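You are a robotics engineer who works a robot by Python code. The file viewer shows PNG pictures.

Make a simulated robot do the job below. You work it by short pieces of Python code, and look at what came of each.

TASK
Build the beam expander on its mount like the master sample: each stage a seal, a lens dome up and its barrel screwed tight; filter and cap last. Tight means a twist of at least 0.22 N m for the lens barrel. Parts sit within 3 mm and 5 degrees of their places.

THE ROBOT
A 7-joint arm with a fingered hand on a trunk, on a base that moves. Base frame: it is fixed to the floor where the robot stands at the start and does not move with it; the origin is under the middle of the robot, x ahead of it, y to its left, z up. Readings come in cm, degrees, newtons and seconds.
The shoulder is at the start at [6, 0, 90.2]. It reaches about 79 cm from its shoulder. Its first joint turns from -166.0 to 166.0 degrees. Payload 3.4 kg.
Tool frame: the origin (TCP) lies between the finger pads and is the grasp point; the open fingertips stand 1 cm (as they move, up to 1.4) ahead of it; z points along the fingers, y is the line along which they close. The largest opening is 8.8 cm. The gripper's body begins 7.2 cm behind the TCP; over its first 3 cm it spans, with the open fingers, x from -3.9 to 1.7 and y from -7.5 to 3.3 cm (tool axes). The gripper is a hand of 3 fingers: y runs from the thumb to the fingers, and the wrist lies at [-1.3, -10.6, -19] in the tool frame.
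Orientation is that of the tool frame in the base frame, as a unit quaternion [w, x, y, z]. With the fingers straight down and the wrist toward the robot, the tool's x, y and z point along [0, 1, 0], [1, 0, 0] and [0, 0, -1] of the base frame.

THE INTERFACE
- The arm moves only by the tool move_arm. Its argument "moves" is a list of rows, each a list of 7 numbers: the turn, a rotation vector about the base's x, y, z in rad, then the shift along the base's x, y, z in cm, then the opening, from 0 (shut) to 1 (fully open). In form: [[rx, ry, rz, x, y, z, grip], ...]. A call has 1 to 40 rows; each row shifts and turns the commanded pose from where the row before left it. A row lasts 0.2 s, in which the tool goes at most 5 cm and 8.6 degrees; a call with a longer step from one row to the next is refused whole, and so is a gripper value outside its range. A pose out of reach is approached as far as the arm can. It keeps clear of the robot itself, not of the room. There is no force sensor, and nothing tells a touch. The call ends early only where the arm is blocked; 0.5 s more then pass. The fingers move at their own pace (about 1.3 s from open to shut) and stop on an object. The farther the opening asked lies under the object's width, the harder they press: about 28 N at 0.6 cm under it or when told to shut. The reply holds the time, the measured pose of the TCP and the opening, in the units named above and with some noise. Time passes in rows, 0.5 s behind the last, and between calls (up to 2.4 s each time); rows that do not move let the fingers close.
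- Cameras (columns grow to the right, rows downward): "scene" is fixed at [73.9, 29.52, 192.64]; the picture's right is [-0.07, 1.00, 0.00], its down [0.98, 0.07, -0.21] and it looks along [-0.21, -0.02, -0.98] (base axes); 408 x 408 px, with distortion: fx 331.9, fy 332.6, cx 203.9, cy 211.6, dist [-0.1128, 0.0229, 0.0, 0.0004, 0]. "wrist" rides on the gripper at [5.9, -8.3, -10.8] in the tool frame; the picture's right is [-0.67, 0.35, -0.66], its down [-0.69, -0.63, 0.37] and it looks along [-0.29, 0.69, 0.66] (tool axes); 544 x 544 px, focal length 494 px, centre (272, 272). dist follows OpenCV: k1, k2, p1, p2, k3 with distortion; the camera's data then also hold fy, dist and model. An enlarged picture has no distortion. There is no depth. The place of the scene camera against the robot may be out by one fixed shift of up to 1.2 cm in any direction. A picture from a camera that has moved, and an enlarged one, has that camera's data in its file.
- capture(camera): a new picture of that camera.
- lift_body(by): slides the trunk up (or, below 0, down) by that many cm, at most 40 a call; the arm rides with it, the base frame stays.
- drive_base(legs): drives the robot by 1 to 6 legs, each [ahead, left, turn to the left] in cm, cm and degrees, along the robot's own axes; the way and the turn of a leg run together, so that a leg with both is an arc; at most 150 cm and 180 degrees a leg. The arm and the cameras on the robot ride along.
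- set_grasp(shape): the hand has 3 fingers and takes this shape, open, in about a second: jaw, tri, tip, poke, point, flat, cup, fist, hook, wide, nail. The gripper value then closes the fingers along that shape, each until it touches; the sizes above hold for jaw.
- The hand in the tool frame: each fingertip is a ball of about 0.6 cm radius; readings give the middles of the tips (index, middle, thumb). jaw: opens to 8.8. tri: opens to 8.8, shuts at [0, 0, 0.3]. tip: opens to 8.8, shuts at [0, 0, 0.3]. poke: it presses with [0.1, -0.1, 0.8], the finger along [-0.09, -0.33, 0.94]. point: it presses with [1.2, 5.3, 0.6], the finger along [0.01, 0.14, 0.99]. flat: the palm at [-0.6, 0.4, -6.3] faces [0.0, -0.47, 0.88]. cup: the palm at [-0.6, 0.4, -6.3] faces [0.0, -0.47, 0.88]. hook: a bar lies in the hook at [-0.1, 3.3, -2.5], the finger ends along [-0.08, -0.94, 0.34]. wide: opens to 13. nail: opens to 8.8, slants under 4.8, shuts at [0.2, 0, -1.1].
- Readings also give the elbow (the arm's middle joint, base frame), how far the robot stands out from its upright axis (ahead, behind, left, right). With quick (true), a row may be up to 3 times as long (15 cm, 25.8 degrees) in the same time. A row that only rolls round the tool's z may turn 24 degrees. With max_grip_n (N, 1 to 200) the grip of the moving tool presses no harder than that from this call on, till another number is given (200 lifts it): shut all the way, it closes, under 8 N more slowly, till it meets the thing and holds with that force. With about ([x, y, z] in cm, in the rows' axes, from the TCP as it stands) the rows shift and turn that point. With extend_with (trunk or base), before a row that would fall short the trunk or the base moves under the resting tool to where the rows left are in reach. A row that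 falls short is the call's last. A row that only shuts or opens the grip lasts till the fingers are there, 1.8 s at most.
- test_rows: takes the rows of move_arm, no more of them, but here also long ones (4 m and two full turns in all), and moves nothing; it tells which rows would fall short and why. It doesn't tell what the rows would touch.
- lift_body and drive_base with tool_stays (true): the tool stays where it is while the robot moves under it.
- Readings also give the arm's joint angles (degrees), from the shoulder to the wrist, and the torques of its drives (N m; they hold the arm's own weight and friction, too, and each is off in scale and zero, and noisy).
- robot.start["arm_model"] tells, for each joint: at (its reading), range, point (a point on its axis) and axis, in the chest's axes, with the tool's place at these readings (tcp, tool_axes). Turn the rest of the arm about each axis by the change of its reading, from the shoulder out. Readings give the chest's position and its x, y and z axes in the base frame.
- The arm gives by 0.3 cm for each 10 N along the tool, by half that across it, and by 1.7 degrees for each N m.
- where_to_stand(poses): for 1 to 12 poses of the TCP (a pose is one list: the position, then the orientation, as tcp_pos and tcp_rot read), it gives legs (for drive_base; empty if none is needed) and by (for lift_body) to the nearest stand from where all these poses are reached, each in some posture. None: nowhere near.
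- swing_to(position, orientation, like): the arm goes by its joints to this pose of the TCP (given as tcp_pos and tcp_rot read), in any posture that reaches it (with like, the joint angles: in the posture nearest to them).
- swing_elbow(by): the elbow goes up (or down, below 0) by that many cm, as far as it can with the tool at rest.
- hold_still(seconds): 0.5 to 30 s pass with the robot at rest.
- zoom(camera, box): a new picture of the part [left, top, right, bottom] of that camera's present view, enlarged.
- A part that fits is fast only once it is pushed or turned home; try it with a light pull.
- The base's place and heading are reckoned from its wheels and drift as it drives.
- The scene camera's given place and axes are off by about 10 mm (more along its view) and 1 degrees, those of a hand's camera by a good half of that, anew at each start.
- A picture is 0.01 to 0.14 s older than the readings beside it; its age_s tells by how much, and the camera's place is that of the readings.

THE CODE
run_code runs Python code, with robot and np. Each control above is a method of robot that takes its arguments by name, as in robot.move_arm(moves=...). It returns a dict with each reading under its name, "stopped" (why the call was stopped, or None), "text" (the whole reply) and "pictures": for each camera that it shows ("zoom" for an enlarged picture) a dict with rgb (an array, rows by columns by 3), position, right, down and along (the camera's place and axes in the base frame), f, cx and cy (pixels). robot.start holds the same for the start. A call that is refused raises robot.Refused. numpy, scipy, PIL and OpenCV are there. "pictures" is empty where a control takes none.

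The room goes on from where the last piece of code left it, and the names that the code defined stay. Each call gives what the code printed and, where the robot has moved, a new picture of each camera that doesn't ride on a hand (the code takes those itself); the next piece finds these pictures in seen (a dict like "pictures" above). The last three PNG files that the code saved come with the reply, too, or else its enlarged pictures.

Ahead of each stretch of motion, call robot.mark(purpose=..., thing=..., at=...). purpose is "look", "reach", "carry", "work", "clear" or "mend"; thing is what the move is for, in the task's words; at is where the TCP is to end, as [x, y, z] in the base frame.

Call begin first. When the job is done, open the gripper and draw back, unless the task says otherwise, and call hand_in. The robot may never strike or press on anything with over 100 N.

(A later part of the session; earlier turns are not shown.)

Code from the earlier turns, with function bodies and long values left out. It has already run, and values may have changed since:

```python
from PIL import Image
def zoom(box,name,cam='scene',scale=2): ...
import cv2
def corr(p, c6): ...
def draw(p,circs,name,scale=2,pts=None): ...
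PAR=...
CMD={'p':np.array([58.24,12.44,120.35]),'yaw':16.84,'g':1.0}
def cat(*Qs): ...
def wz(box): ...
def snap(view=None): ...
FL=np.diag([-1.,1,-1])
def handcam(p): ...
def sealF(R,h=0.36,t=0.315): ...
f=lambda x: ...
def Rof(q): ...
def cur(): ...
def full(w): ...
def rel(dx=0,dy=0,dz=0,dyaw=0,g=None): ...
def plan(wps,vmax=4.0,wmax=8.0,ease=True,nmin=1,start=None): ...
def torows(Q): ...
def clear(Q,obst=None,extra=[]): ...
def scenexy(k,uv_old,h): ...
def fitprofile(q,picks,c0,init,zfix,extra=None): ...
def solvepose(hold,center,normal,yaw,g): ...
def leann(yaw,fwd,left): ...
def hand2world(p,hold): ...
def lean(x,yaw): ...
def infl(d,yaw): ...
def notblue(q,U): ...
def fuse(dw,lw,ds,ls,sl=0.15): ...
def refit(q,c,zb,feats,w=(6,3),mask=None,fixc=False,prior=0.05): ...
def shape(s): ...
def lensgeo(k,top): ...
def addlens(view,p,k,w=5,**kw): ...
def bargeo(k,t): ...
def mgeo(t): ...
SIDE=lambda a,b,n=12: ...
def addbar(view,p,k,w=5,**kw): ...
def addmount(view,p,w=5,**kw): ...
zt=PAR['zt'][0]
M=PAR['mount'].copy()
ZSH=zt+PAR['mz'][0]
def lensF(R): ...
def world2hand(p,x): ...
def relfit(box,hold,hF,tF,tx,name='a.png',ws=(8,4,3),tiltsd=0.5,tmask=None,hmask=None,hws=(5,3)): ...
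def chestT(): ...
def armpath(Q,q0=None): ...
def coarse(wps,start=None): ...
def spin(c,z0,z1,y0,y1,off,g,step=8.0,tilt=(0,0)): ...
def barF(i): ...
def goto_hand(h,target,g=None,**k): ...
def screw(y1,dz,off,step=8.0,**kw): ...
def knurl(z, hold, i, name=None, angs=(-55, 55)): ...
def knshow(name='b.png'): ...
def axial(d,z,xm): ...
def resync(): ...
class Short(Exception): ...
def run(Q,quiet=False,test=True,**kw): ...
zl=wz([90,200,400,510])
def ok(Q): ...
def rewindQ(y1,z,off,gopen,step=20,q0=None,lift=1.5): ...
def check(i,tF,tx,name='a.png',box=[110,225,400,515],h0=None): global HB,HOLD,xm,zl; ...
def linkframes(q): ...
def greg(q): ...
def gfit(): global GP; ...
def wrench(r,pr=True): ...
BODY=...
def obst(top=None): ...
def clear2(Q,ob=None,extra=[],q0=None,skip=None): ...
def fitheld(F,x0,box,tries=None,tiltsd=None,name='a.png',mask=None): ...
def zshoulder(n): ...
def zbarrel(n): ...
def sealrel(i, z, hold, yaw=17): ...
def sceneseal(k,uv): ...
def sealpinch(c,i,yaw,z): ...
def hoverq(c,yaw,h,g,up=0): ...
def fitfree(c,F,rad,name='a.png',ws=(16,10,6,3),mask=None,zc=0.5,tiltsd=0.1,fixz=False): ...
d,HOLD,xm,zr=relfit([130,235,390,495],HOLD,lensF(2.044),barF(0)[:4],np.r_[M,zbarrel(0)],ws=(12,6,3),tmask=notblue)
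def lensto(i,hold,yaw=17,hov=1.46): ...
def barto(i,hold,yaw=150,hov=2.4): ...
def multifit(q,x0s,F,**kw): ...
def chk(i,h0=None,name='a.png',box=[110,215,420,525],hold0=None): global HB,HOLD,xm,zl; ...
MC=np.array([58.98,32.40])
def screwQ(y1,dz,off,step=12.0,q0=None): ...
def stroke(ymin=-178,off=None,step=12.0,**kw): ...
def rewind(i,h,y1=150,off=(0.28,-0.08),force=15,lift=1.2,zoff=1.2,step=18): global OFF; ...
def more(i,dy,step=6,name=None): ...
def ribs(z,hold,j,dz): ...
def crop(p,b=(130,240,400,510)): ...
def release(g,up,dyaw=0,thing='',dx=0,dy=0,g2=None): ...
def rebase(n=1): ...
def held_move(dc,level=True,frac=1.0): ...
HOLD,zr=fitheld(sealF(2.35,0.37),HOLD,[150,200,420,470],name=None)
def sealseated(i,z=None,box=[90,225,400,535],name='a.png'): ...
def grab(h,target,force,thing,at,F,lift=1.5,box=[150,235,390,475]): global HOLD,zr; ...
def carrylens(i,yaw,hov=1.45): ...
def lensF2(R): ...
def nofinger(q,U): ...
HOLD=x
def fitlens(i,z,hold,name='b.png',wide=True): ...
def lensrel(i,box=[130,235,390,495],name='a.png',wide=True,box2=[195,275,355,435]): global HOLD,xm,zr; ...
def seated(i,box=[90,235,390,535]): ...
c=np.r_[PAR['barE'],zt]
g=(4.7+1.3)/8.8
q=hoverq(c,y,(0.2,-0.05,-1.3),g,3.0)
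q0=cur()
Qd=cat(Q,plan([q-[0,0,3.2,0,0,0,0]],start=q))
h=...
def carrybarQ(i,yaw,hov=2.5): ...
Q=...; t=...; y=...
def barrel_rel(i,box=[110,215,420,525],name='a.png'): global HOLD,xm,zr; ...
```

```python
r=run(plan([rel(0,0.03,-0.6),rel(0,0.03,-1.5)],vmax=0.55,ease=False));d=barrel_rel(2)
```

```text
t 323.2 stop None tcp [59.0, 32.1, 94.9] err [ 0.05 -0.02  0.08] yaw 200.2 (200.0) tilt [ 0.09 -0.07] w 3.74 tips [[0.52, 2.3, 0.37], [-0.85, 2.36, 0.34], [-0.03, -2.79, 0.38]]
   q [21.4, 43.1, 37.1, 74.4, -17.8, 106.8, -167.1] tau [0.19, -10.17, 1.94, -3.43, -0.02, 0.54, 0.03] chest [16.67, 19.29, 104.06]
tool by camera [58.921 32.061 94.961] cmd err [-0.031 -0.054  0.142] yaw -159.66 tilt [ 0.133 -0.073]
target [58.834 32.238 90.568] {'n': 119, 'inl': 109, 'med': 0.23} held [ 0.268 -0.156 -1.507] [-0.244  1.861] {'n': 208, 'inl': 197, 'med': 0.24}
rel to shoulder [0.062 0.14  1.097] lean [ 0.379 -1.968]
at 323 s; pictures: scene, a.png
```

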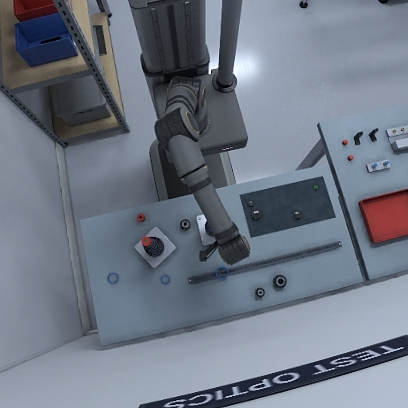

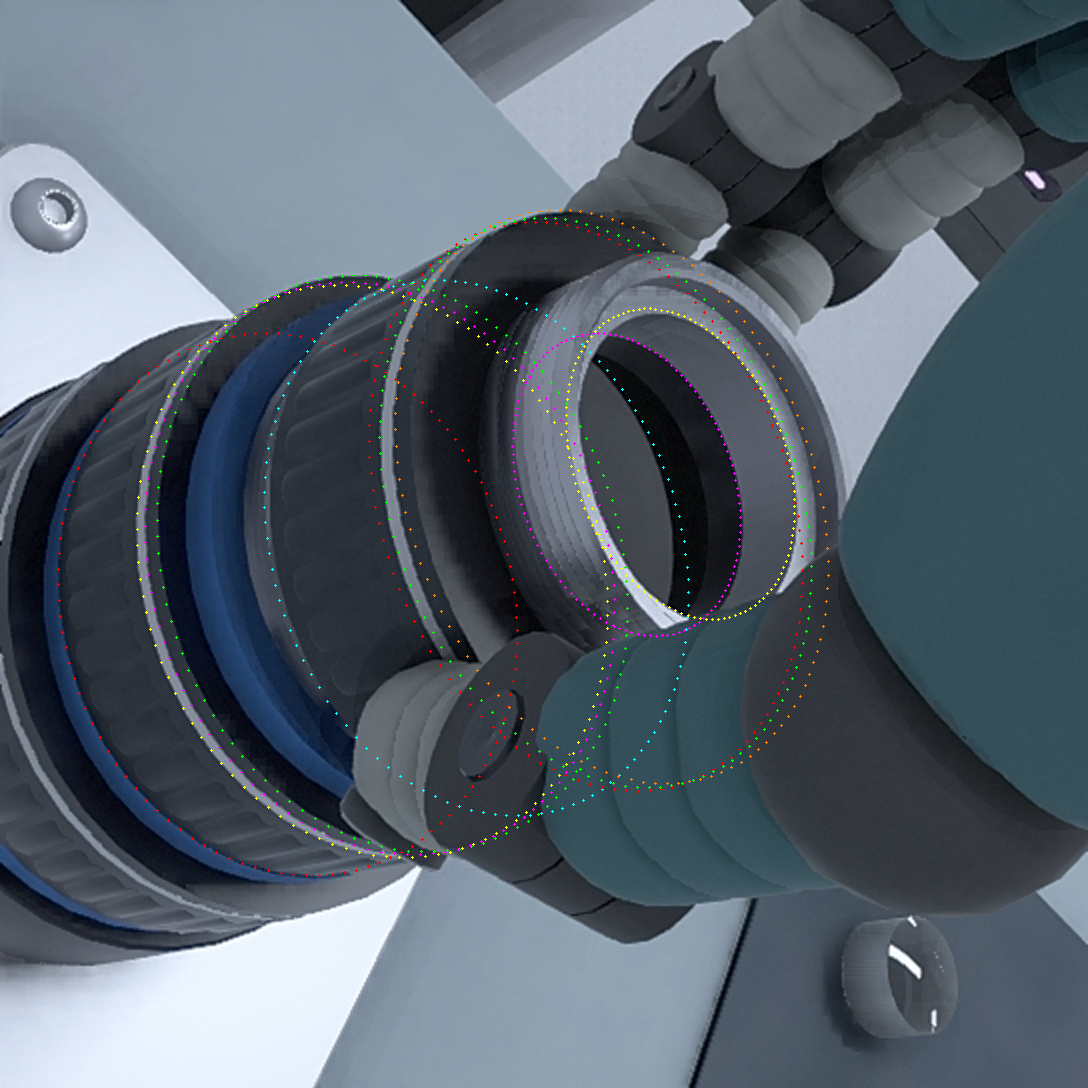

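```python
r=run(plan([rel(-0.05,-0.11,-0.08),rel(-0.05,-0.11,-0.47)],vmax=0.22,ease=False));wrench(r)
chk(2,0.8)
q0=cur();print(q0[:2]+(Rof(q0)@FL@np.r_[HOLD[:2],0])[:2],MC)
```

```text
t 324.0 stop None tcp [58.91, 31.98, 94.55] err [ 0.01 -0.03  0.2 ] yaw 200.2 (200.0) tilt [ 0.09 -0.07] w 3.74 tips [[0.52, 2.3, 0.37], [-0.85, 2.36, 0.34], [-0.03, -2.79, 0.38]]
   q [21.7, 43.1, 37.0, 75.2, -17.9, 106.1, -167.2] tau [-0.22, -9.74, 2.19, -3.69, 0.01, 0.4, 0.03] chest [16.67, 19.28, 104.06]
t 324.0 hand pushes (tool x,y,z) N [-1.2 -0.6  1.3] clockwise twist 0.02 +- 0.07
tool by camera [58.842 31.827 94.563] cmd err [-0.06  -0.178  0.215] yaw -159.68 tilt [ 0.133 -0.007]
target [58.821 32.177 90.538] {'n': 121, 'inl': 106, 'med': 0.23} held [ 0.322 -0.125 -1.504] [0.187 0.291] {'n': 179, 'inl': 173, 'med': 0.24} rel [-0.053  0.008  0.734]
on axis: height 0.805, side 0.006
[58.909 32.351] [58.98 32.4 ]
at 324 s; pictures: scene, a.png
```

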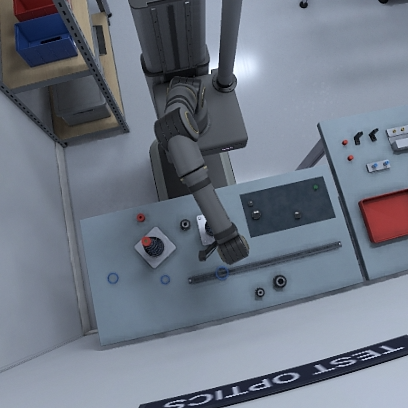

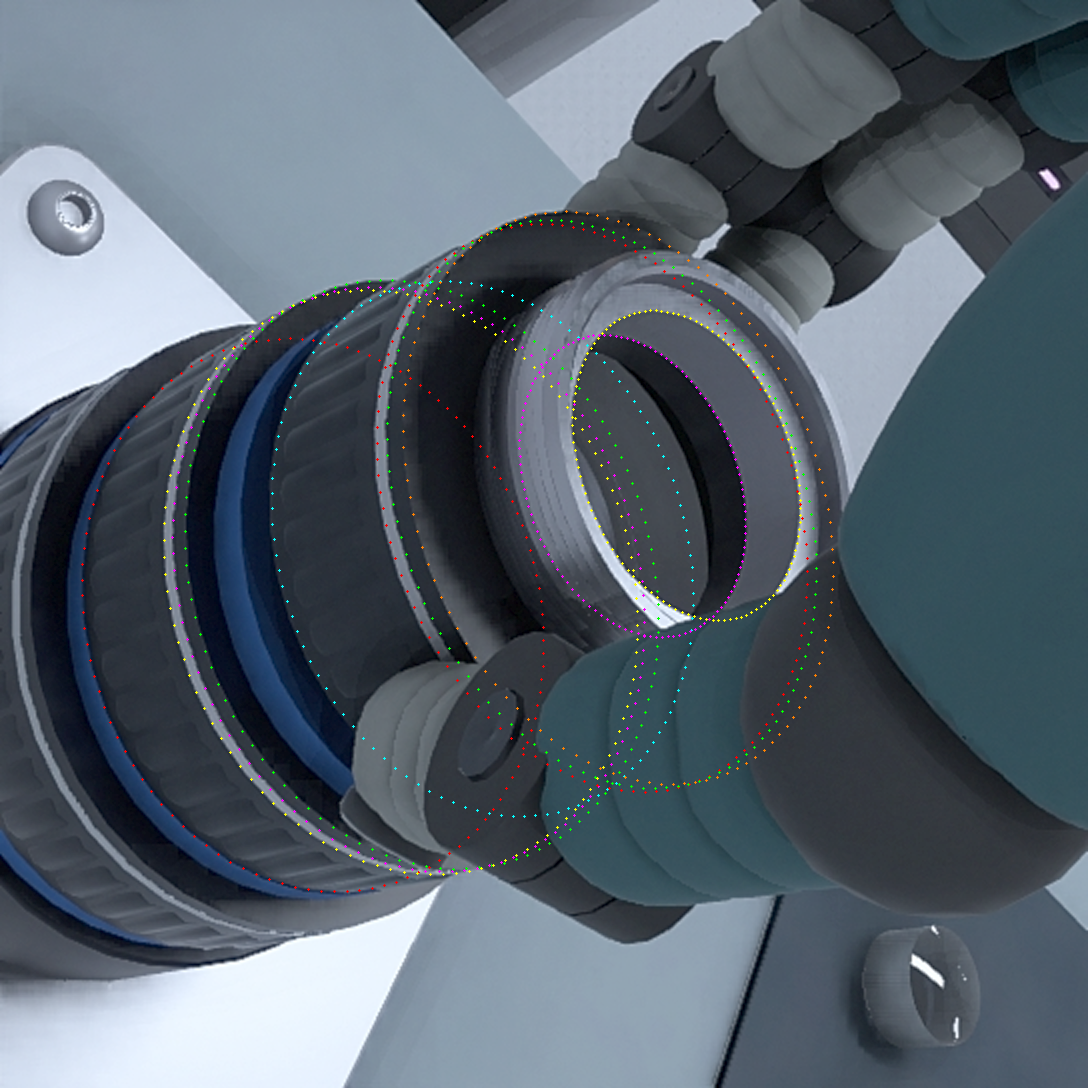

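```python
MC=np.array([58.95,32.37]);OFF=HOLD[:2].copy();ZC=-0.2
robot.mark(purpose='work',thing='third lens barrel',at=[MC[0],MC[1],94.0])
TURN=0
def stroke(ymin=-178,off=None,step=12.0,**kw):
    global TURN
    off=OFF if off is None else off;good=False
    for y1 in np.arange(ymin,cur()[3]-10,8.):
        Q=screwQ(y1,-(cur()[3]-y1)/3500,off,step)
        if ok(Q): good=True;break
    assert good
    print('stroke',cur()[3],'->',y1);TURN+=cur()[3]-y1;r=run(Q,**kw);wrench(r);print('turned',TURN);return r
r=stroke();chk(2,0.695)
```

```text
stroke 200.0 -> -178.0
t 330.9 stop None tcp [58.83, 32.04, 94.45] err [-0.01 -0.    0.21] yaw -177.7 (-178.0) tilt [ 0.09 -0.24] w 3.76 tips [[0.52, 2.3, 0.37], [-0.89, 2.4, 0.26], [-0.08, -2.83, 0.24]]
   q [143.3, -57.6, 112.7, 75.5, 42.9, 115.2, 164.7] tau [-0.64, 12.07, -3.51, -2.79, 0.4, 1.14, -0.02] chest [16.59, 19.32, 104.3]
t 330.9 hand pushes (tool x,y,z) N [-3.3  1.2 -1.1] clockwise twist 0.11 +- 0.07
turned 378.0
tool by camera [58.665 31.986 94.524] cmd err [-0.172 -0.057  0.284] yaw -177.72 tilt [ 0.104 -0.274]
target [58.752 32.352 90.635] {'n': 117, 'inl': 107, 'med': 0.21} held [ 0.345 -0.144 -1.451] [0.123 0.28 ] {'n': 184, 'inl': 177, 'med': 0.25} rel [-0.031  0.015  0.649]
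on axis: height 0.694, side 0.005
at 331 s; pictures: scene, a.png
```

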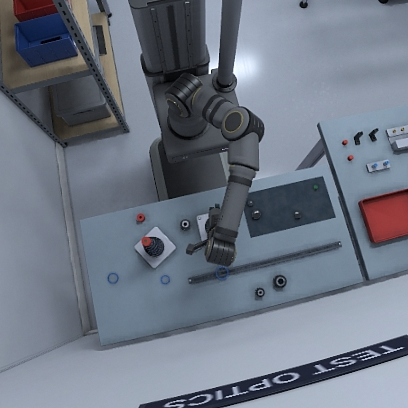

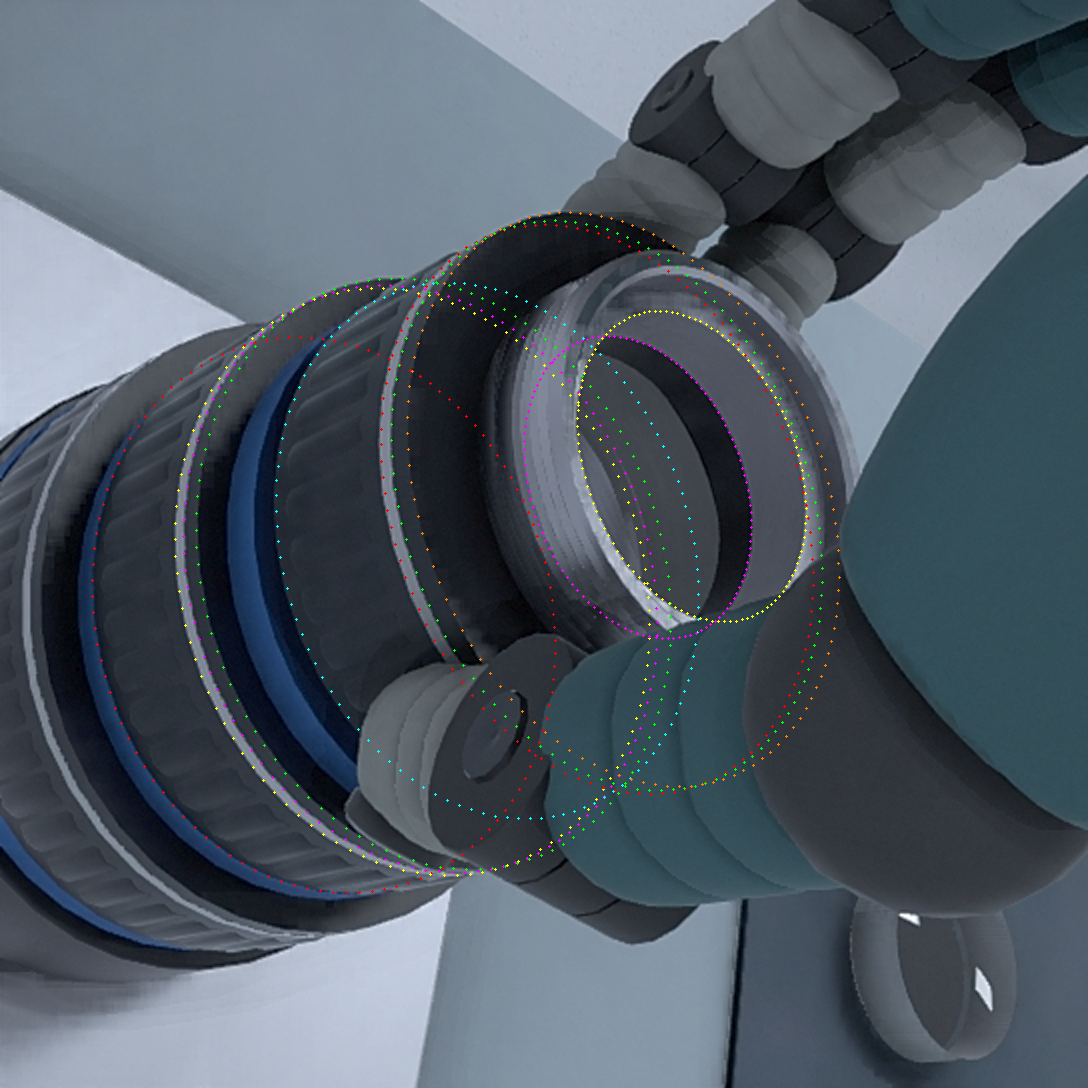

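```python
r=rewind(2,0.694,y1=200,off=(0.27,-0.08),zoff=1.3);chk(2,0.694,name=None)
r=stroke();chk(2,0.585,name=None)
```

```text
t 339.2 stop None tcp [58.89, 31.86, 94.25] err [-0.08 -0.23  0.08] yaw 200.4 (200.0) tilt [0.16 0.03] w 3.68 tips [[0.41, 2.26, 0.43], [-0.83, 2.41, 0.41], [0.05, -2.88, 0.34]]
   q [13.6, 40.0, 23.7, 75.7, -11.5, 104.2, -172.5] tau [-0.49, -10.47, 1.6, -4.3, 0.13, 0.56, 0.02] chest [16.58, 19.32, 104.28]
t 339.2 hand pushes (tool x,y,z) N [-1.7 -0.8 -0.3] clockwise twist 0.02 +- 0.07
tool by camera [58.819 31.854 94.286] cmd err [-0.148 -0.234  0.115] yaw -159.66 tilt [ 0.114 -0.005]
target [58.844 32.283 90.509] {'n': 116, 'inl': 105, 'med': 0.24} held [ 0.392 -0.184 -1.368] [0.384 0.399] {'n': 184, 'inl': 174, 'med': 0.23} rel [-0.071  0.014  0.622]
on axis: height 0.718, side 0.006
stroke 200.0 -> -178.0
t 346.2 stop None tcp [58.87, 32.14, 94.25] err [-0.01  0.04  0.19] yaw -177.4 (-178.0) tilt [ 0.33 -0.15] w 3.69 tips [[0.79, 2.25, 0.4], [-0.88, 2.41, 0.28], [-0.02, -2.93, 0.19]]
   q [-29.5, 48.1, -50.0, 75.5, 31.9, 109.2, 172.7] tau [-0.72, -11.08, -3.39, -4.83, 0.6, 0.24, -0.07] chest [16.62, 19.33, 104.13]
t 346.2 hand pushes (tool x,y,z) N [-3.5 -3.5 -1.8] clockwise twist 0.06 +- 0.07
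turned 756.0
tool by camera [58.594 31.93  94.23 ] cmd err [-0.285 -0.168  0.167] yaw -177.35 tilt [ 0.223 -0.235]
target [58.709 32.24  90.464] {'n': 117, 'inl': 103, 'med': 0.23} held [ 0.292 -0.166 -1.436] [0.111 0.398] {'n': 192, 'inl': 184, 'med': 0.24} rel [-0.036  0.018  0.541]
on axis: height 0.595, side 0.004
at 346 s; pictures: scene, 774_zoom.png, 779_zoom.png
```

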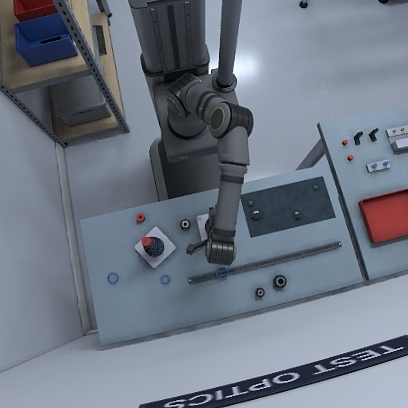

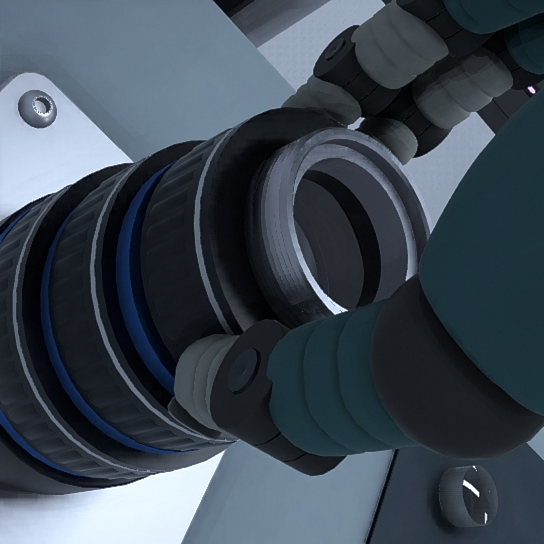

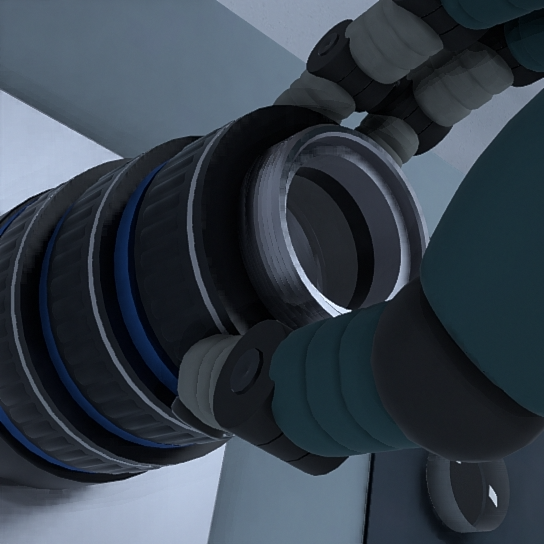

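```python
r=rewind(2,0.59,y1=200,off=(0.27,-0.08),zoff=1.3);chk(2,0.6,name=None)
r=stroke();chk(2,0.485)
```

```text
t 354.2 stop None tcp [58.87, 32.0, 94.39] err [-0.1  -0.09  0.32] yaw 200.5 (200.0) tilt [ 0.12 -0.22] w 3.92 tips [[0.47, 2.28, 0.32], [-1.06, 2.51, 0.25], [-0.04, -2.89, 0.33]]
   q [-142.3, -61.8, -106.9, 75.4, -40.5, 115.2, -149.5] tau [0.02, 11.18, 4.82, -2.13, 0.33, 0.56, -0.01] chest [16.82, 19.33, 104.14]
t 354.2 hand pushes (tool x,y,z) N [-1.4  0.3 -1. ] clockwise twist 0.05 +- 0.07
tool by camera [58.974 31.92  94.334] cmd err [ 0.007 -0.169  0.267] yaw -159.57 tilt [ 0.156 -0.121]
target [58.924 32.298 90.52 ] {'n': 116, 'inl': 100, 'med': 0.24} held [ 0.37  -0.104 -1.513] [0.247 0.348] {'n': 183, 'inl': 172, 'med': 0.23} rel [-0.063  0.011  0.513]
on axis: height 0.597, side 0.006
stroke 200.0 -> -178.0
t 361.2 stop None tcp [58.85, 31.84, 94.24] err [-0.03 -0.26  0.28] yaw -177.8 (-178.0) tilt [ 0.01 -0.32] w 3.65 tips [[0.55, 2.22, 0.29], [-0.86, 2.4, 0.28], [-0.08, -2.92, 0.23]]
   q [-28.9, 48.1, -49.6, 75.4, 31.7, 109.4, 173.0] tau [-0.5, -10.56, -3.38, -4.48, 0.34, 0.24, -0.01] chest [16.65, 19.32, 104.03]
t 361.2 hand pushes (tool x,y,z) N [-2.6 -2.8 -0.8] clockwise twist 0.05 +- 0.07
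turned 1134.0
tool by camera [58.667 31.831 94.296] cmd err [-0.212 -0.267  0.337] yaw -177.76 tilt [ 0.08  -0.292]
target [58.751 32.327 90.548] {'n': 116, 'inl': 107, 'med': 0.23} held [ 0.463 -0.171 -1.491] [0.049 0.112] {'n': 197, 'inl': 178, 'med': 0.31} rel [-0.008 -0.001  0.467]
on axis: height 0.476, side 0.005
at 361 s; pictures: scene, a.png
```

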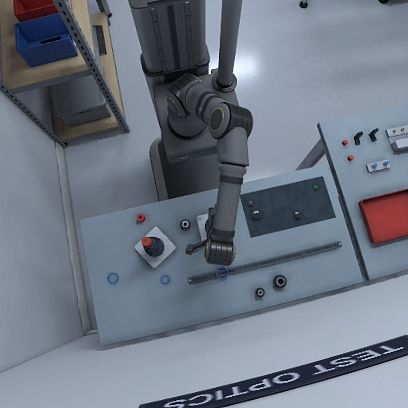

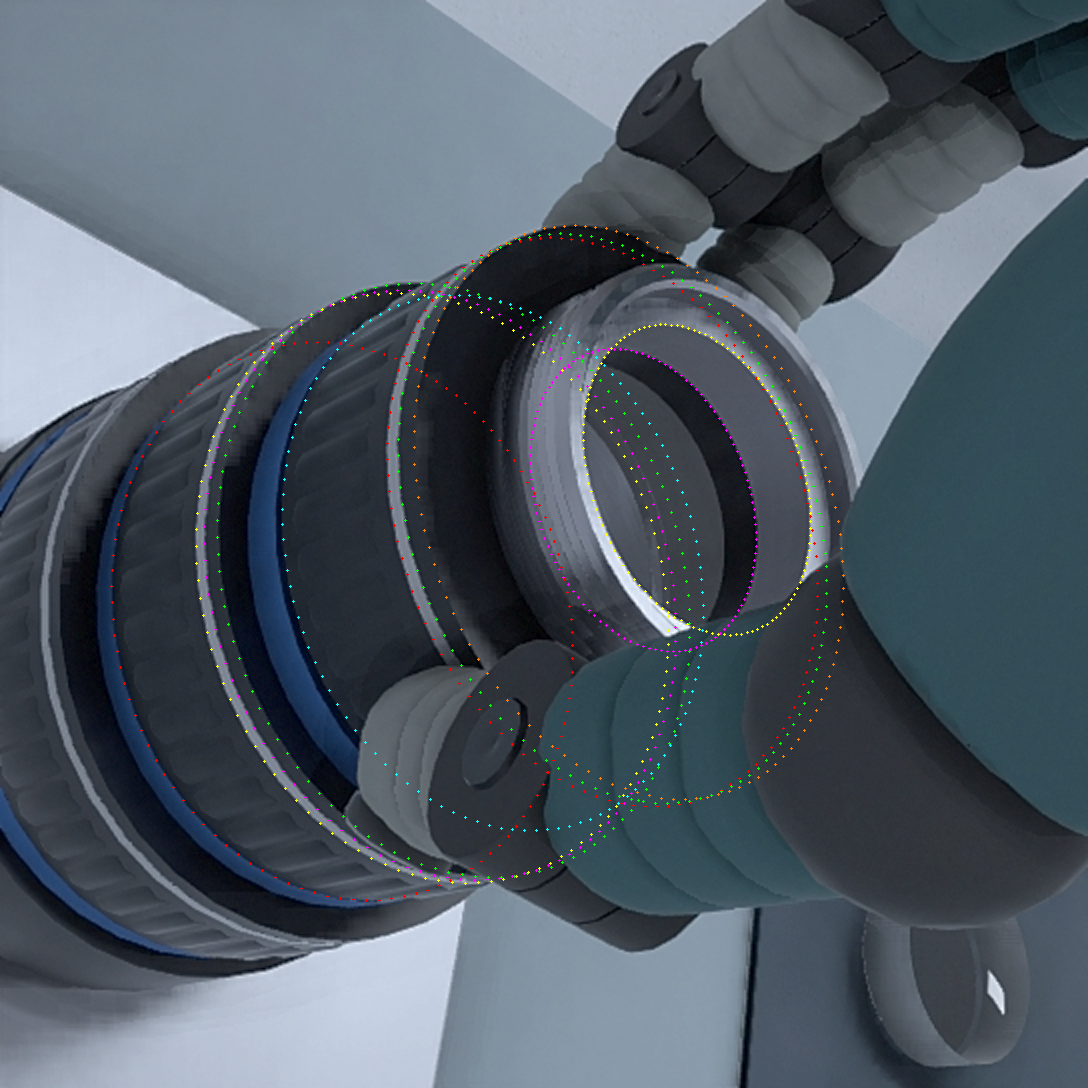

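```python
ZC=-0.35
r=rewind(2,0.48,y1=200,off=(0.32,-0.1),zoff=1.3,force=25);chk(2,0.485,name=None)
r=stroke(ymin=-80);chk(2,0.41,name=None);ZL=[zl]
```

```text
t 369.3 stop None tcp [59.07, 31.94, 93.96] err [ 0.1  -0.1   0.15] yaw 200.5 (200.0) tilt [ 0.22 -0.29] w 3.81 tips [[0.48, 2.32, 0.3], [-0.86, 2.4, 0.28], [0.02, -2.78, 0.18]]
   q [-141.8, -63.0, -105.5, 75.7, -41.9, 115.5, -148.5] tau [-0.17, 10.68, 4.49, -2.13, 0.32, 0.55, -0.08] chest [16.77, 19.49, 104.23]
t 369.3 hand pushes (tool x,y,z) N [-1.3  0.3  0.1] clockwise twist -0.02 +- 0.07
tool by camera [58.95  31.874 94.073] cmd err [-0.015 -0.161  0.267] yaw -159.57 tilt [ 0.331 -0.324]
target [58.909 32.259 90.48 ] {'n': 121, 'inl': 105, 'med': 0.24} held [ 0.364 -0.136 -1.372] [0.052 0.214] {'n': 191, 'inl': 174, 'med': 0.26} rel [-0.038  0.002  0.433]
on axis: height 0.483, side 0.008
stroke 200.0 -> -80.0
t 374.8 stop None tcp [59.57, 32.3, 94.03] err [ 0.29 -0.03  0.3 ] yaw -79.4 (-80.0) tilt [0.55 0.28] w 3.2 tips [[0.69, 2.24, 0.23], [-0.91, 2.5, 0.43], [-0.29, -2.71, 0.2]]
   q [-30.1, 20.4, -17.0, 103.9, -30.2, 72.2, 123.3] tau [-0.08, -7.44, -0.87, -2.71, 0.39, 1.7, 0.02] chest [16.81, 19.54, 104.18]
t 374.8 hand pushes (tool x,y,z) N [-6.2 -1.  -1.4] clockwise twist 0.31 +- 0.09
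turned 1414.0
tool by camera [59.403 32.272 94.048] cmd err [ 0.12  -0.055  0.321] yaw -79.37 tilt [0.571 0.403]
target [58.905 32.211 90.502] {'n': 100, 'inl': 96, 'med': 0.22} held [ 0.462 -0.122 -1.346] [ 0.143 -0.138] {'n': 218, 'inl': 192, 'med': 0.25} rel [0.011 0.02  0.408]
on axis: height 0.379, side 0.002
at 375 s; pictures: scene, 796_zoom.png, 801_zoom.png
```

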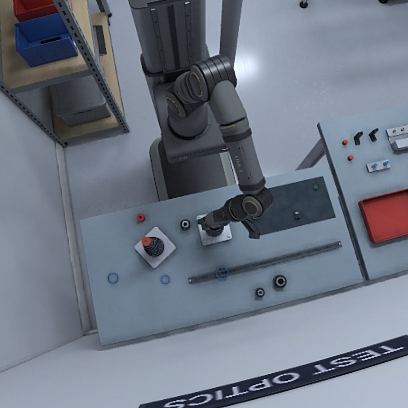

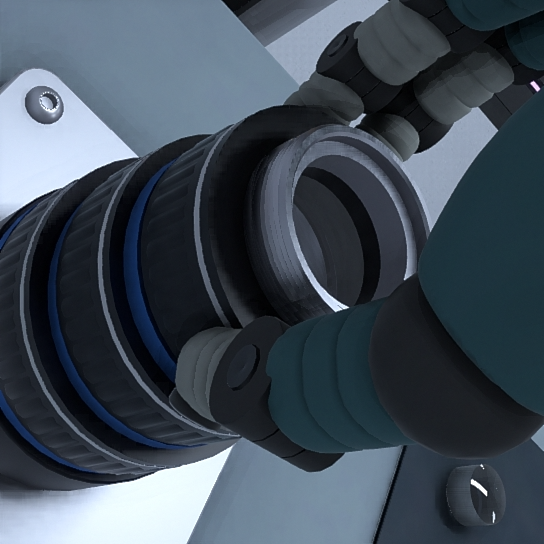

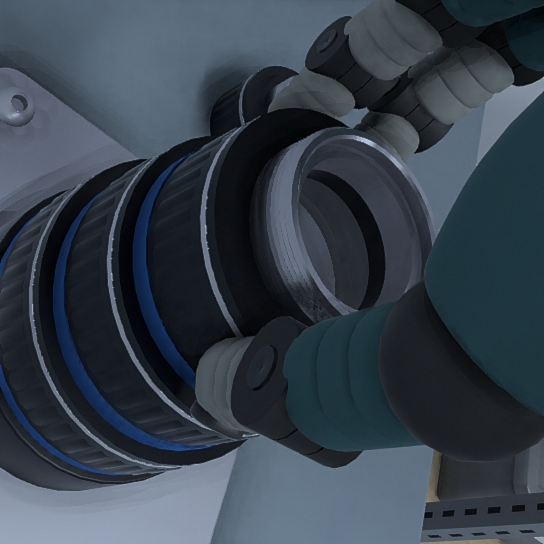

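```python
def more(i,dy,step=6,name=None,relax=True):
    global TURN,OFF
    q0=cur();y1=q0[3]-dy
    if relax: OFF=np.r_[0.5*(OFF[0]+HOLD[0]),OFF[1]]
    Q=spin(MC,q0[2],q0[2]-dy/3500,q0[3],y1,OFF,q0[4],step);n=len(Q);Q[:,:2]+=np.outer(np.clip(1-np.arange(n)/min(3,n-1),0,1),q0[:2]-Q[0,:2])
    r=run(Q);F,tw=wrench(r);TURN+=dy;print('turned',TURN);chk(i,name=name);ZL.append(zl);return tw
def ribshow(i,n=3):
    ims=[]
    for z in ZL[-n:]:
        h,i2=multifit(handcam(z),[HOLD,HOLD-[0.1,0,0,0,0]],barF(i),ws=(8,5,3),tiltsd=1.0)
        ims.append(np.vstack([ribs(z,h,i,0)[:80],ribs(z,h,i-1,-2.18)[:90]]))
    Image.fromarray(cv2.resize(np.vstack(ims),None,fx=2,fy=2)).save('b.png')
for k in range(3):
    tw=more(2,23)
    if tw>0.46: break
ribshow(2)
```

```text
t 376.1 stop None tcp [59.49, 31.97, 94.07] err [ 0.18 -0.21  0.35] yaw -101.8 (-103.0) tilt [0.24 0.09] w 3.19 tips [[0.76, 2.08, 0.35], [-0.8, 2.34, 0.31], [-0.22, -2.86, 0.2]]
   q [-27.8, 28.2, -18.9, 93.1, -19.7, 84.2, 134.1] tau [0.83, -9.28, -1.62, -3.6, 0.01, 1.25, 0.21] chest [16.78, 19.54, 104.18]
t 376.1 hand pushes (tool x,y,z) N [-2.4  1.  -1.5] clockwise twist 0.40 +- 0.08
turned 1437.0
tool by camera [59.338 31.975 94.06 ] cmd err [ 0.029 -0.21   0.34 ] yaw -101.83 tilt [0.254 0.174]
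target [58.908 32.175 90.519] {'n': 113, 'inl': 104, 'med': 0.22} held [ 0.39  -0.226 -1.32 ] [ 0.214 -0.348] {'n': 202, 'inl': 173, 'med': 0.25} rel [0.045 0.036 0.435]
on axis: height 0.360, side 0.003
t 377.3 stop None tcp [59.21, 31.9, 94.08] err [ 0.   -0.16  0.37] yaw -124.9 (-126.0) tilt [ 0.04 -0.25] w 3.19 tips [[0.76, 2.08, 0.35], [-0.8, 2.34, 0.31], [-0.03, -2.83, 0.3]]
   q [-24.5, 34.9, -21.3, 83.5, -8.3, 94.7, 146.9] tau [0.08, -11.07, -1.42, -4.54, 0.18, 1.35, 0.24] chest [16.79, 19.51, 104.18]
t 377.3 hand pushes (tool x,y,z) N [-2.7 -0.2 -3.9] clockwise twist 0.43 +- 0.08
turned 1460.0
tool by camera [59.073 31.877 94.114] cmd err [-0.135 -0.182  0.4  ] yaw -124.99 tilt [ 0.086 -0.23 ]
target [58.783 32.227 90.535] {'n': 114, 'inl': 110, 'med': 0.22} held [ 0.355 -0.26  -1.344] [-0.212 -0.523] {'n': 200, 'inl': 184, 'med': 0.39} rel [0.07  0.019 0.447]
on axis: height 0.352, side 0.005
t 378.6 stop None tcp [59.1, 31.92, 93.97] err [ 0.04 -0.08  0.26] yaw -147.9 (-149.0) tilt [-0.07 -0.36] w 3.18 tips [[0.76, 2.08, 0.35], [-0.8, 2.34, 0.31], [-0.03, -2.83, 0.3]]
   q [-20.6, 39.3, -23.8, 77.2, 3.7, 101.8, 161.3] tau [0.25, -10.77, -1.73, -4.43, 0.39, 1.14, 0.29] chest [16.77, 19.51, 104.19]
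t 378.6 hand pushes (tool x,y,z) N [-2. -0. -2.] clockwise twist 0.51 +- 0.07
turned 1483.0
tool by camera [58.929 31.821 94.052] cmd err [-0.127 -0.178  0.345] yaw -147.94 tilt [ 0.106 -0.261]
target [58.816 32.267 90.505] {'n': 117, 'inl': 109, 'med': 0.24} held [ 0.345 -0.282 -1.327] [-0.598 -0.657] {'n': 203, 'inl': 190, 'med': 0.4} rel [ 0.081 -0.019  0.433]
on axis: height 0.326, side 0.013
at 379 s; pictures: scene, b.png
```

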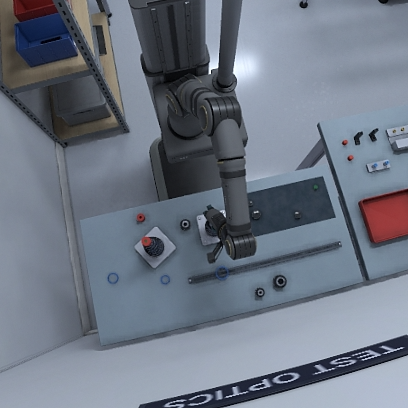

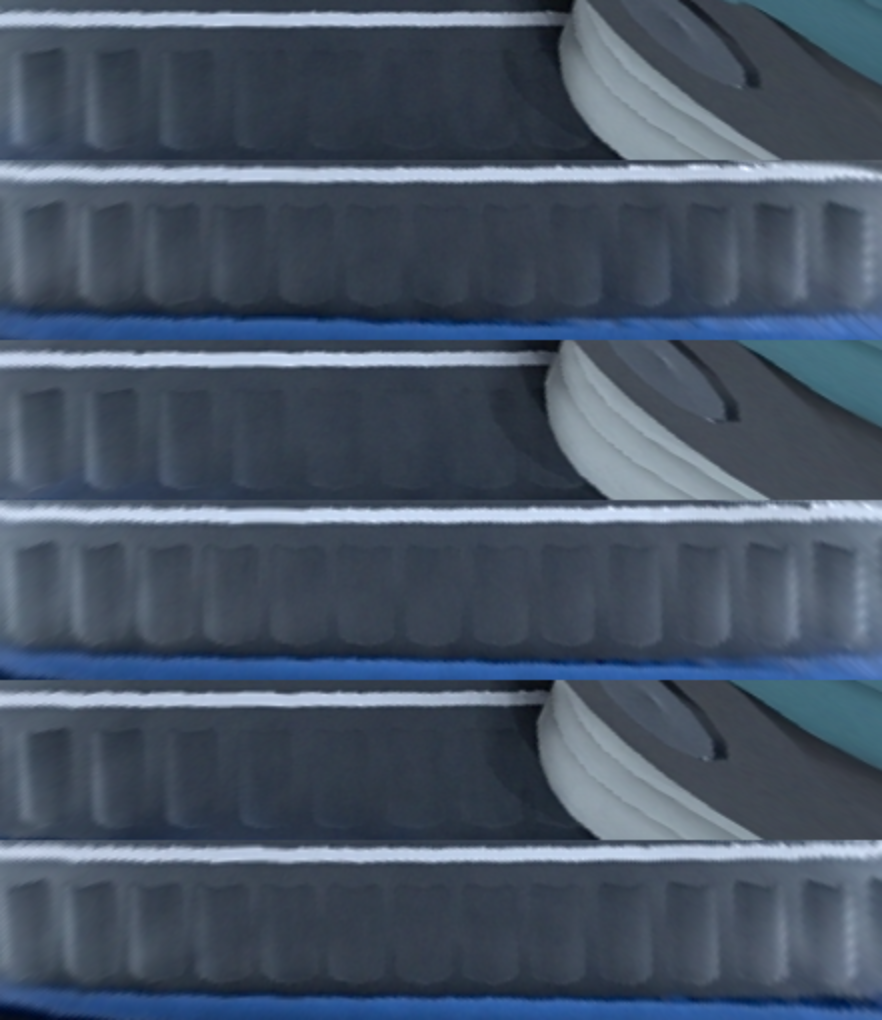

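```python
STAGE=3
r=release(0.72,3.4,16,'third lens barrel')
def stackfit(n,box=[60,215,400,544],name='a.png'):
    snap();z=wz(box);qw=corr(z,PAR['cw']);out=[]
    for j in (n,n-1):
        x,info=multifit(qw,[np.r_[M+[dx,0],zbarrel(j)+dz,0,0] for dz in(0,-0.12,0.12) for dx in (0,-0.25)],barF(j) if j==n else barF(j)[:4],ws=(12,6,3),tiltsd=0.5,mask=notblue);out.append(x);print(j,x[:3],np.degrees(x[3:]),info)
    axial(out[0][:3]-out[1][:3]-[0,0,1.773],z,out[1])
    draw(qw,[(x[:2],f[0],x[2]+f[1]) for x,j in zip(out,(n,n-1)) for f in barF(j)[:2]],name)
stackfit(2);e=rebase()
z=zoom([188,240,256,308],'c.png')
```

```text
t 381.2 stop None tcp [59.09, 31.95, 97.46] err [ 0.03 -0.05  0.35] yaw -132.6 (-133.0) tilt [ 0.32 -0.12] w 6.22 tips [[0.47, 3.7, 0.27], [-0.93, 3.78, 0.39], [0.02, -3.86, 0.17]]
   q [-23.6, 34.0, -22.9, 78.4, -5.3, 102.3, 150.5] tau [0.08, -10.09, -1.52, -3.72, -0.4, 0.41, -0.04] chest [16.74, 19.53, 104.18]
tool by camera [58.964 31.856 97.589] cmd err [-0.093 -0.143  0.481] yaw -132.53 tilt [ 0.192 -0.246]
2 [58.786 32.193 92.699] [-0.108  0.202] {'n': 210, 'inl': 207, 'med': 0.23}
1 [58.797 32.212 90.552] [0.274 0.105] {'n': 125, 'inl': 112, 'med': 0.24}
on axis: height 0.399, side 0.017
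offset [-0.029 -0.096  0.417]
at 381 s; pictures: scene, a.png, c.png
```

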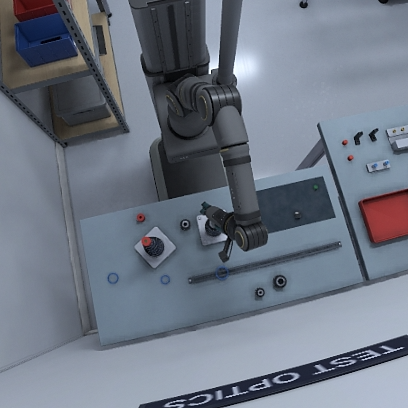

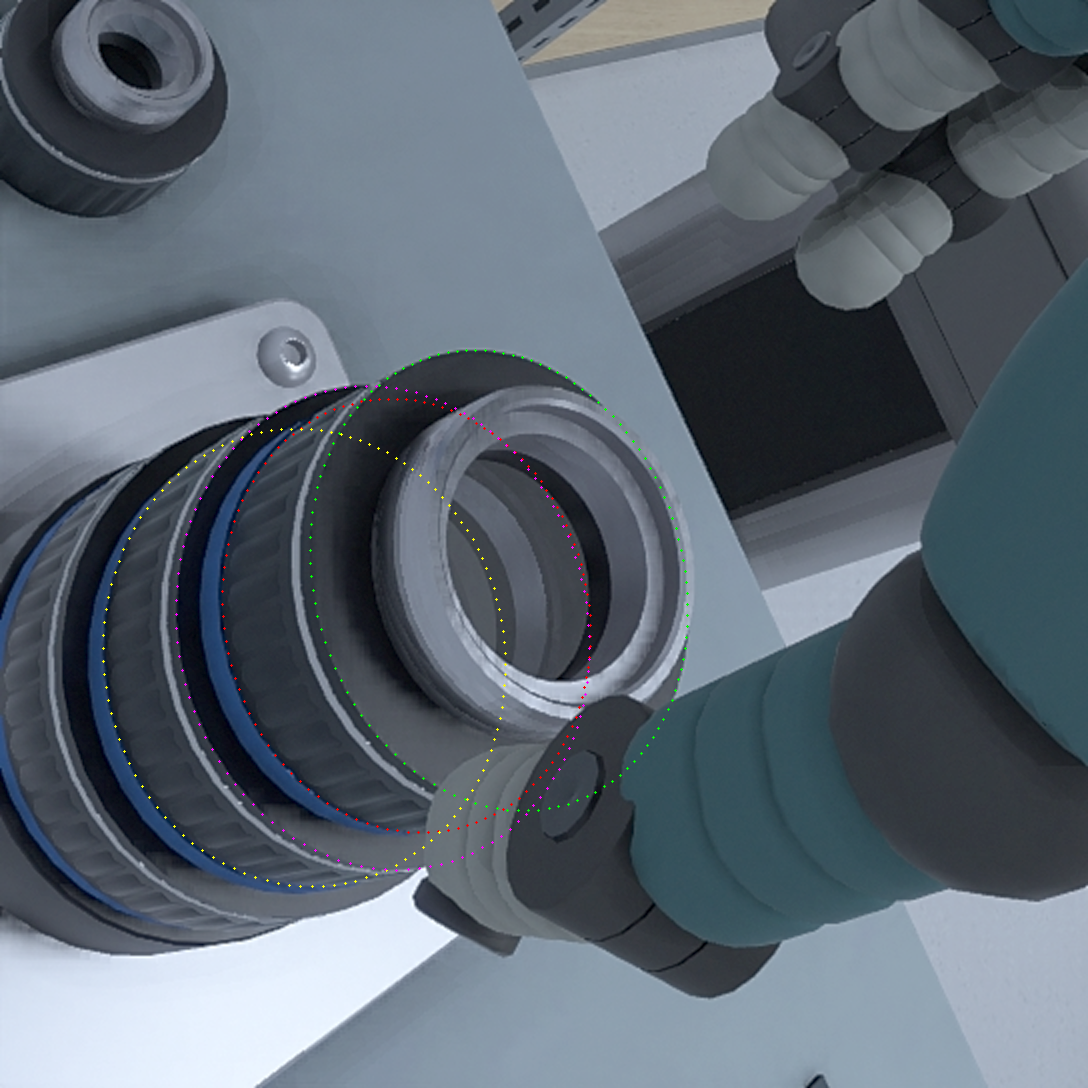

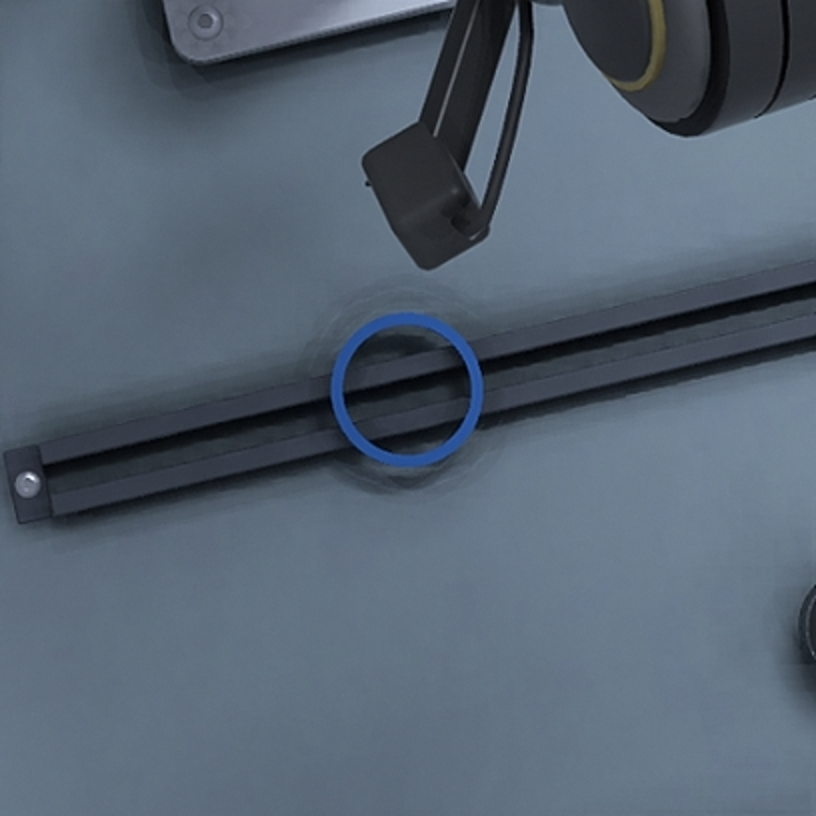

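```python
CMD['p']=CMD['p']+[-0.03,-0.06,0.38];CMD['yaw']+=0.4
def zshoulder(n): return ZSH+2.173*n
def zbarrel(n): return zshoulder(n)+0.40
def obst(top=None): return [(PAR['scap'][:2],85.0,103.2,3.2,1.3),(M,85.0,top or (zshoulder(STAGE)+0.9+LENSON*0.9),3.2,2.95-0.3*STAGE)]
LENSON=0
c=np.r_[PAR['seal4'],zt+0.814];g=(4.1+1.2)/8.8
for y in (17.,27.,7.):
    q=hoverq(c,y,(0.2,-0.05,-0.47),g,1.8);q0=cur()
    Q=plan([[63,33,98.3,-95,0.68,0,0],[70.5,35,96.5,-25,g,0,0],np.r_[q[:2],q[2]+2.5,y-5,g,0,0],q])
    Qd=cat(Q,plan([q-[0,0,1.8,0,0,0,0]],start=q));t=robot.test_rows(moves=torows(Qd))['text'];print(y,t[:20],clear2(Qd,skip=(6,99)))
print(BODY)
```

```text
17.0 every row is in reac ('n', 21, 'sample', (12.4, 21, [-1.3, -10.6, -19]), 'stack', (3.1, 0, [0, np.float64(3.5598311190168324), 0.0]), 'forearm', (6.5, 21), 'ikerr', 0.0, array([ 7., 34.,  5., 99., -3., 10., -1.]))
27.0 every row is in reac ('n', 23, 'sample', (10.7, 23, [-1.3, -10.6, -19]), 'stack', (2.7, 17, [5.9, -8.3, -10.8]), 'forearm', (6.9, 23), 'ikerr', 0.0, array([ 19.,  36.,  17.,  97.,   4.,  12., -22.]))
7.0 every row is in reac ('n', 20, 'sample', (13.0, 6, [0, 3.5, -4]), 'stack', (3.0, 0, [0, np.float64(3.563553711783042), 0.0]), 'forearm', (6.3, 20), 'ikerr', 0.0, array([ -7.,  34.,  -8.,  99., -10.,  11.,  20.]))
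[([5.9, -8.3, -10.8], 2.3), ([4, -8.5, -13], 1.8), ([-0.6, -0.5, -7], 2.8), ([-0.8, -3.5, -10], 3.2), ([-1, -6.5, -13.5], 3.9), ([-1.3, -10.6, -19], 4.8), ([0, -4.5, -5], 1.5), ([0, 3.5, -4], 2.0)]
at 381 s; pictures: scene
```

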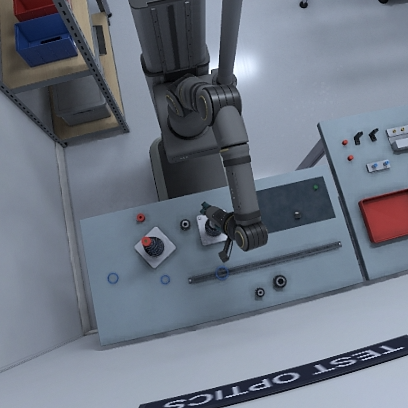

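```python
y=15.
q=hoverq(c,y,(0.2,-0.05,-0.47),g,1.8)
robot.mark(purpose='reach',thing='fourth seal',at=list(q[:3]-[0,0,1.8]))
Q=plan([[63,33,98.3,-95,0.68,0,0],[70.5,35,96.5,-25,g,0,0],np.r_[q[:2],q[2]+2.5,y-5,g,0,0],q]);print(clear2(Q,skip=(12,99)))
r=run(Q)
x,h,z=fitfree(c,sealF(2.05,0.37),2.9,zc=0.2,tiltsd=1)
```

```text
('n', 20, 'sample', (13.0, 6, [0, 3.5, -4]), 'stack', (5.1, 8, [-1, -6.5, -13.5]), 'forearm', (8.2, 20), 'ikerr', 0.0, array([ 4., 32.,  3., 99., -4., 13.,  3.]))
t 385.8 stop None tcp [73.69, 35.86, 88.16] err [ 0.12 -0.09  0.05] yaw 15.1 (15.0) tilt [-0.3 -0.2] w 5.25 tips [[0.52, 3.27, 0.31], [-0.99, 3.38, 0.31], [0.0, -3.28, 0.23]]
   q [13.0, 32.5, 13.3, 97.6, -23.0, 14.8, 18.0] tau [0.83, -9.86, 0.92, -4.36, -0.02, -0.32, -0.05] chest [16.73, 19.28, 104.07]
tool by camera [73.724 35.762 88.284] cmd err [ 0.155 -0.192  0.174] yaw 15.14 tilt [-0.218 -0.138]
world [73.687 35.745 85.87 ] {'n': 178, 'inl': 157, 'med': 0.43} hand [-0.038 -0.112 -2.403]
at 386 s; pictures: scene, a.png
```

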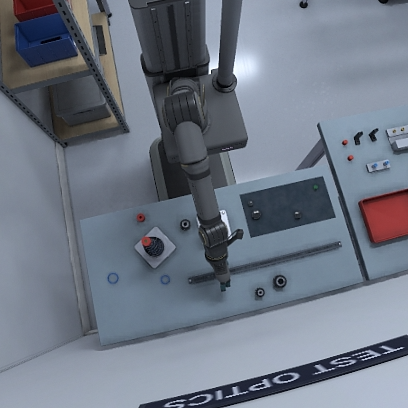

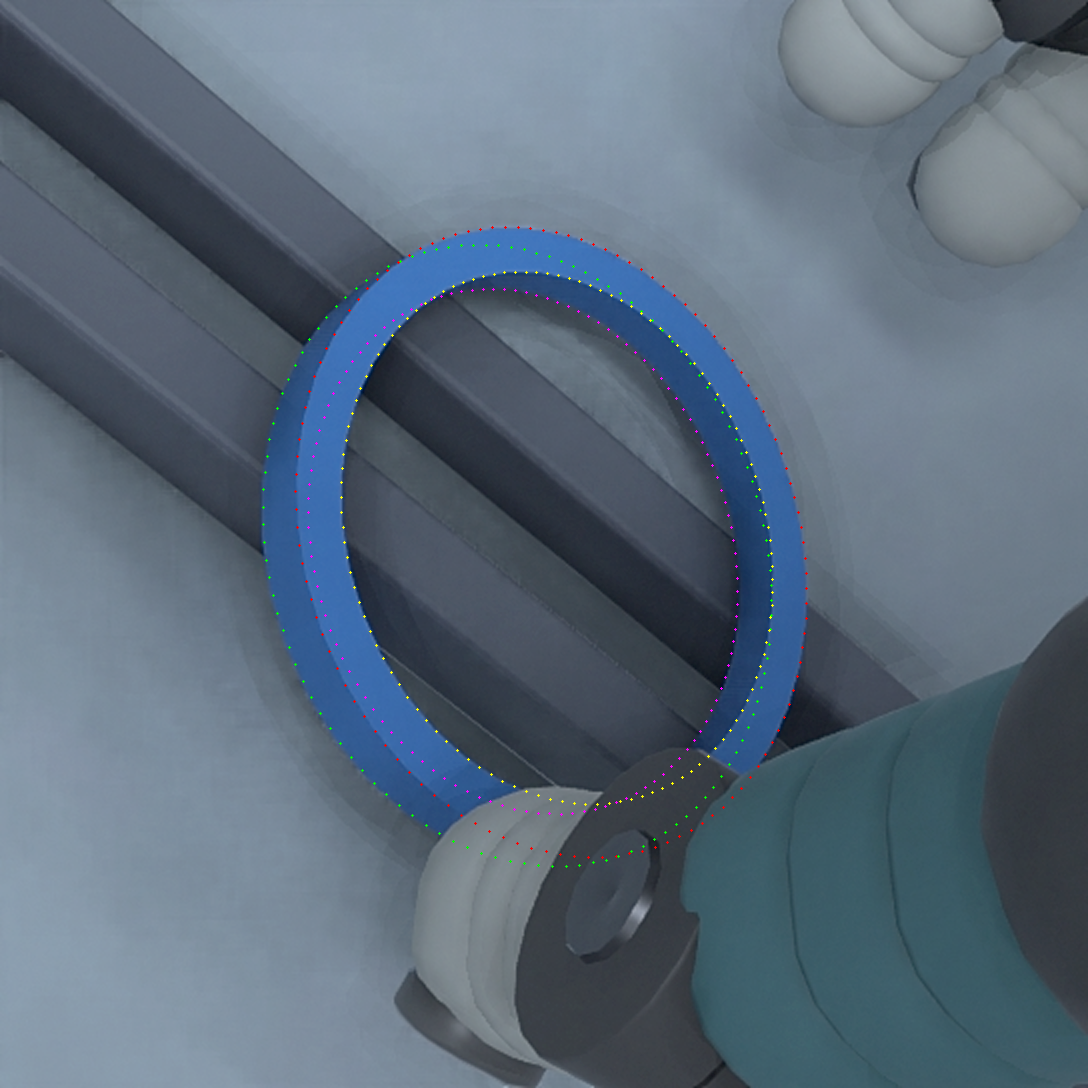

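```python
qg=goto_hand(h,(0.18,-0.05,-0.43));print(qg)
r=run(plan([np.r_[qg[:2],qg[2]+0.8,qg[3:]],qg],vmax=0.9))
snap();HOLD,zr=fitheld(sealF(2.05,0.37),[0.18,-0.05,-0.43,0,0],[150,215,400,465],tiltsd=1)
```

```text
[73.453 36.149 86.136 15.     0.602  0.     0.   ]
t 387.2 stop None tcp [73.42, 36.1, 86.28] err [-0.03 -0.05  0.14] yaw 15.1 (15.0) tilt [-0.32 -0.04] w 5.25 tips [[0.52, 3.27, 0.31], [-0.99, 3.38, 0.31], [0.0, -3.28, 0.23]]
   q [10.3, 34.6, 10.5, 98.3, -24.0, 11.8, 20.0] tau [0.49, -10.24, 0.1, -3.8, -0.11, -0.41, -0.02] chest [16.73, 19.28, 104.07]
tool by camera [73.303 36.091 86.161] cmd err [-0.15  -0.058  0.025] yaw 15.18 tilt [-0.297 -0.13 ]
held [ 0.311  0.009 -0.439] [0.464 0.099] {'n': 162, 'inl': 134, 'med': 0.25}
at 387 s; pictures: scene, a.png
```

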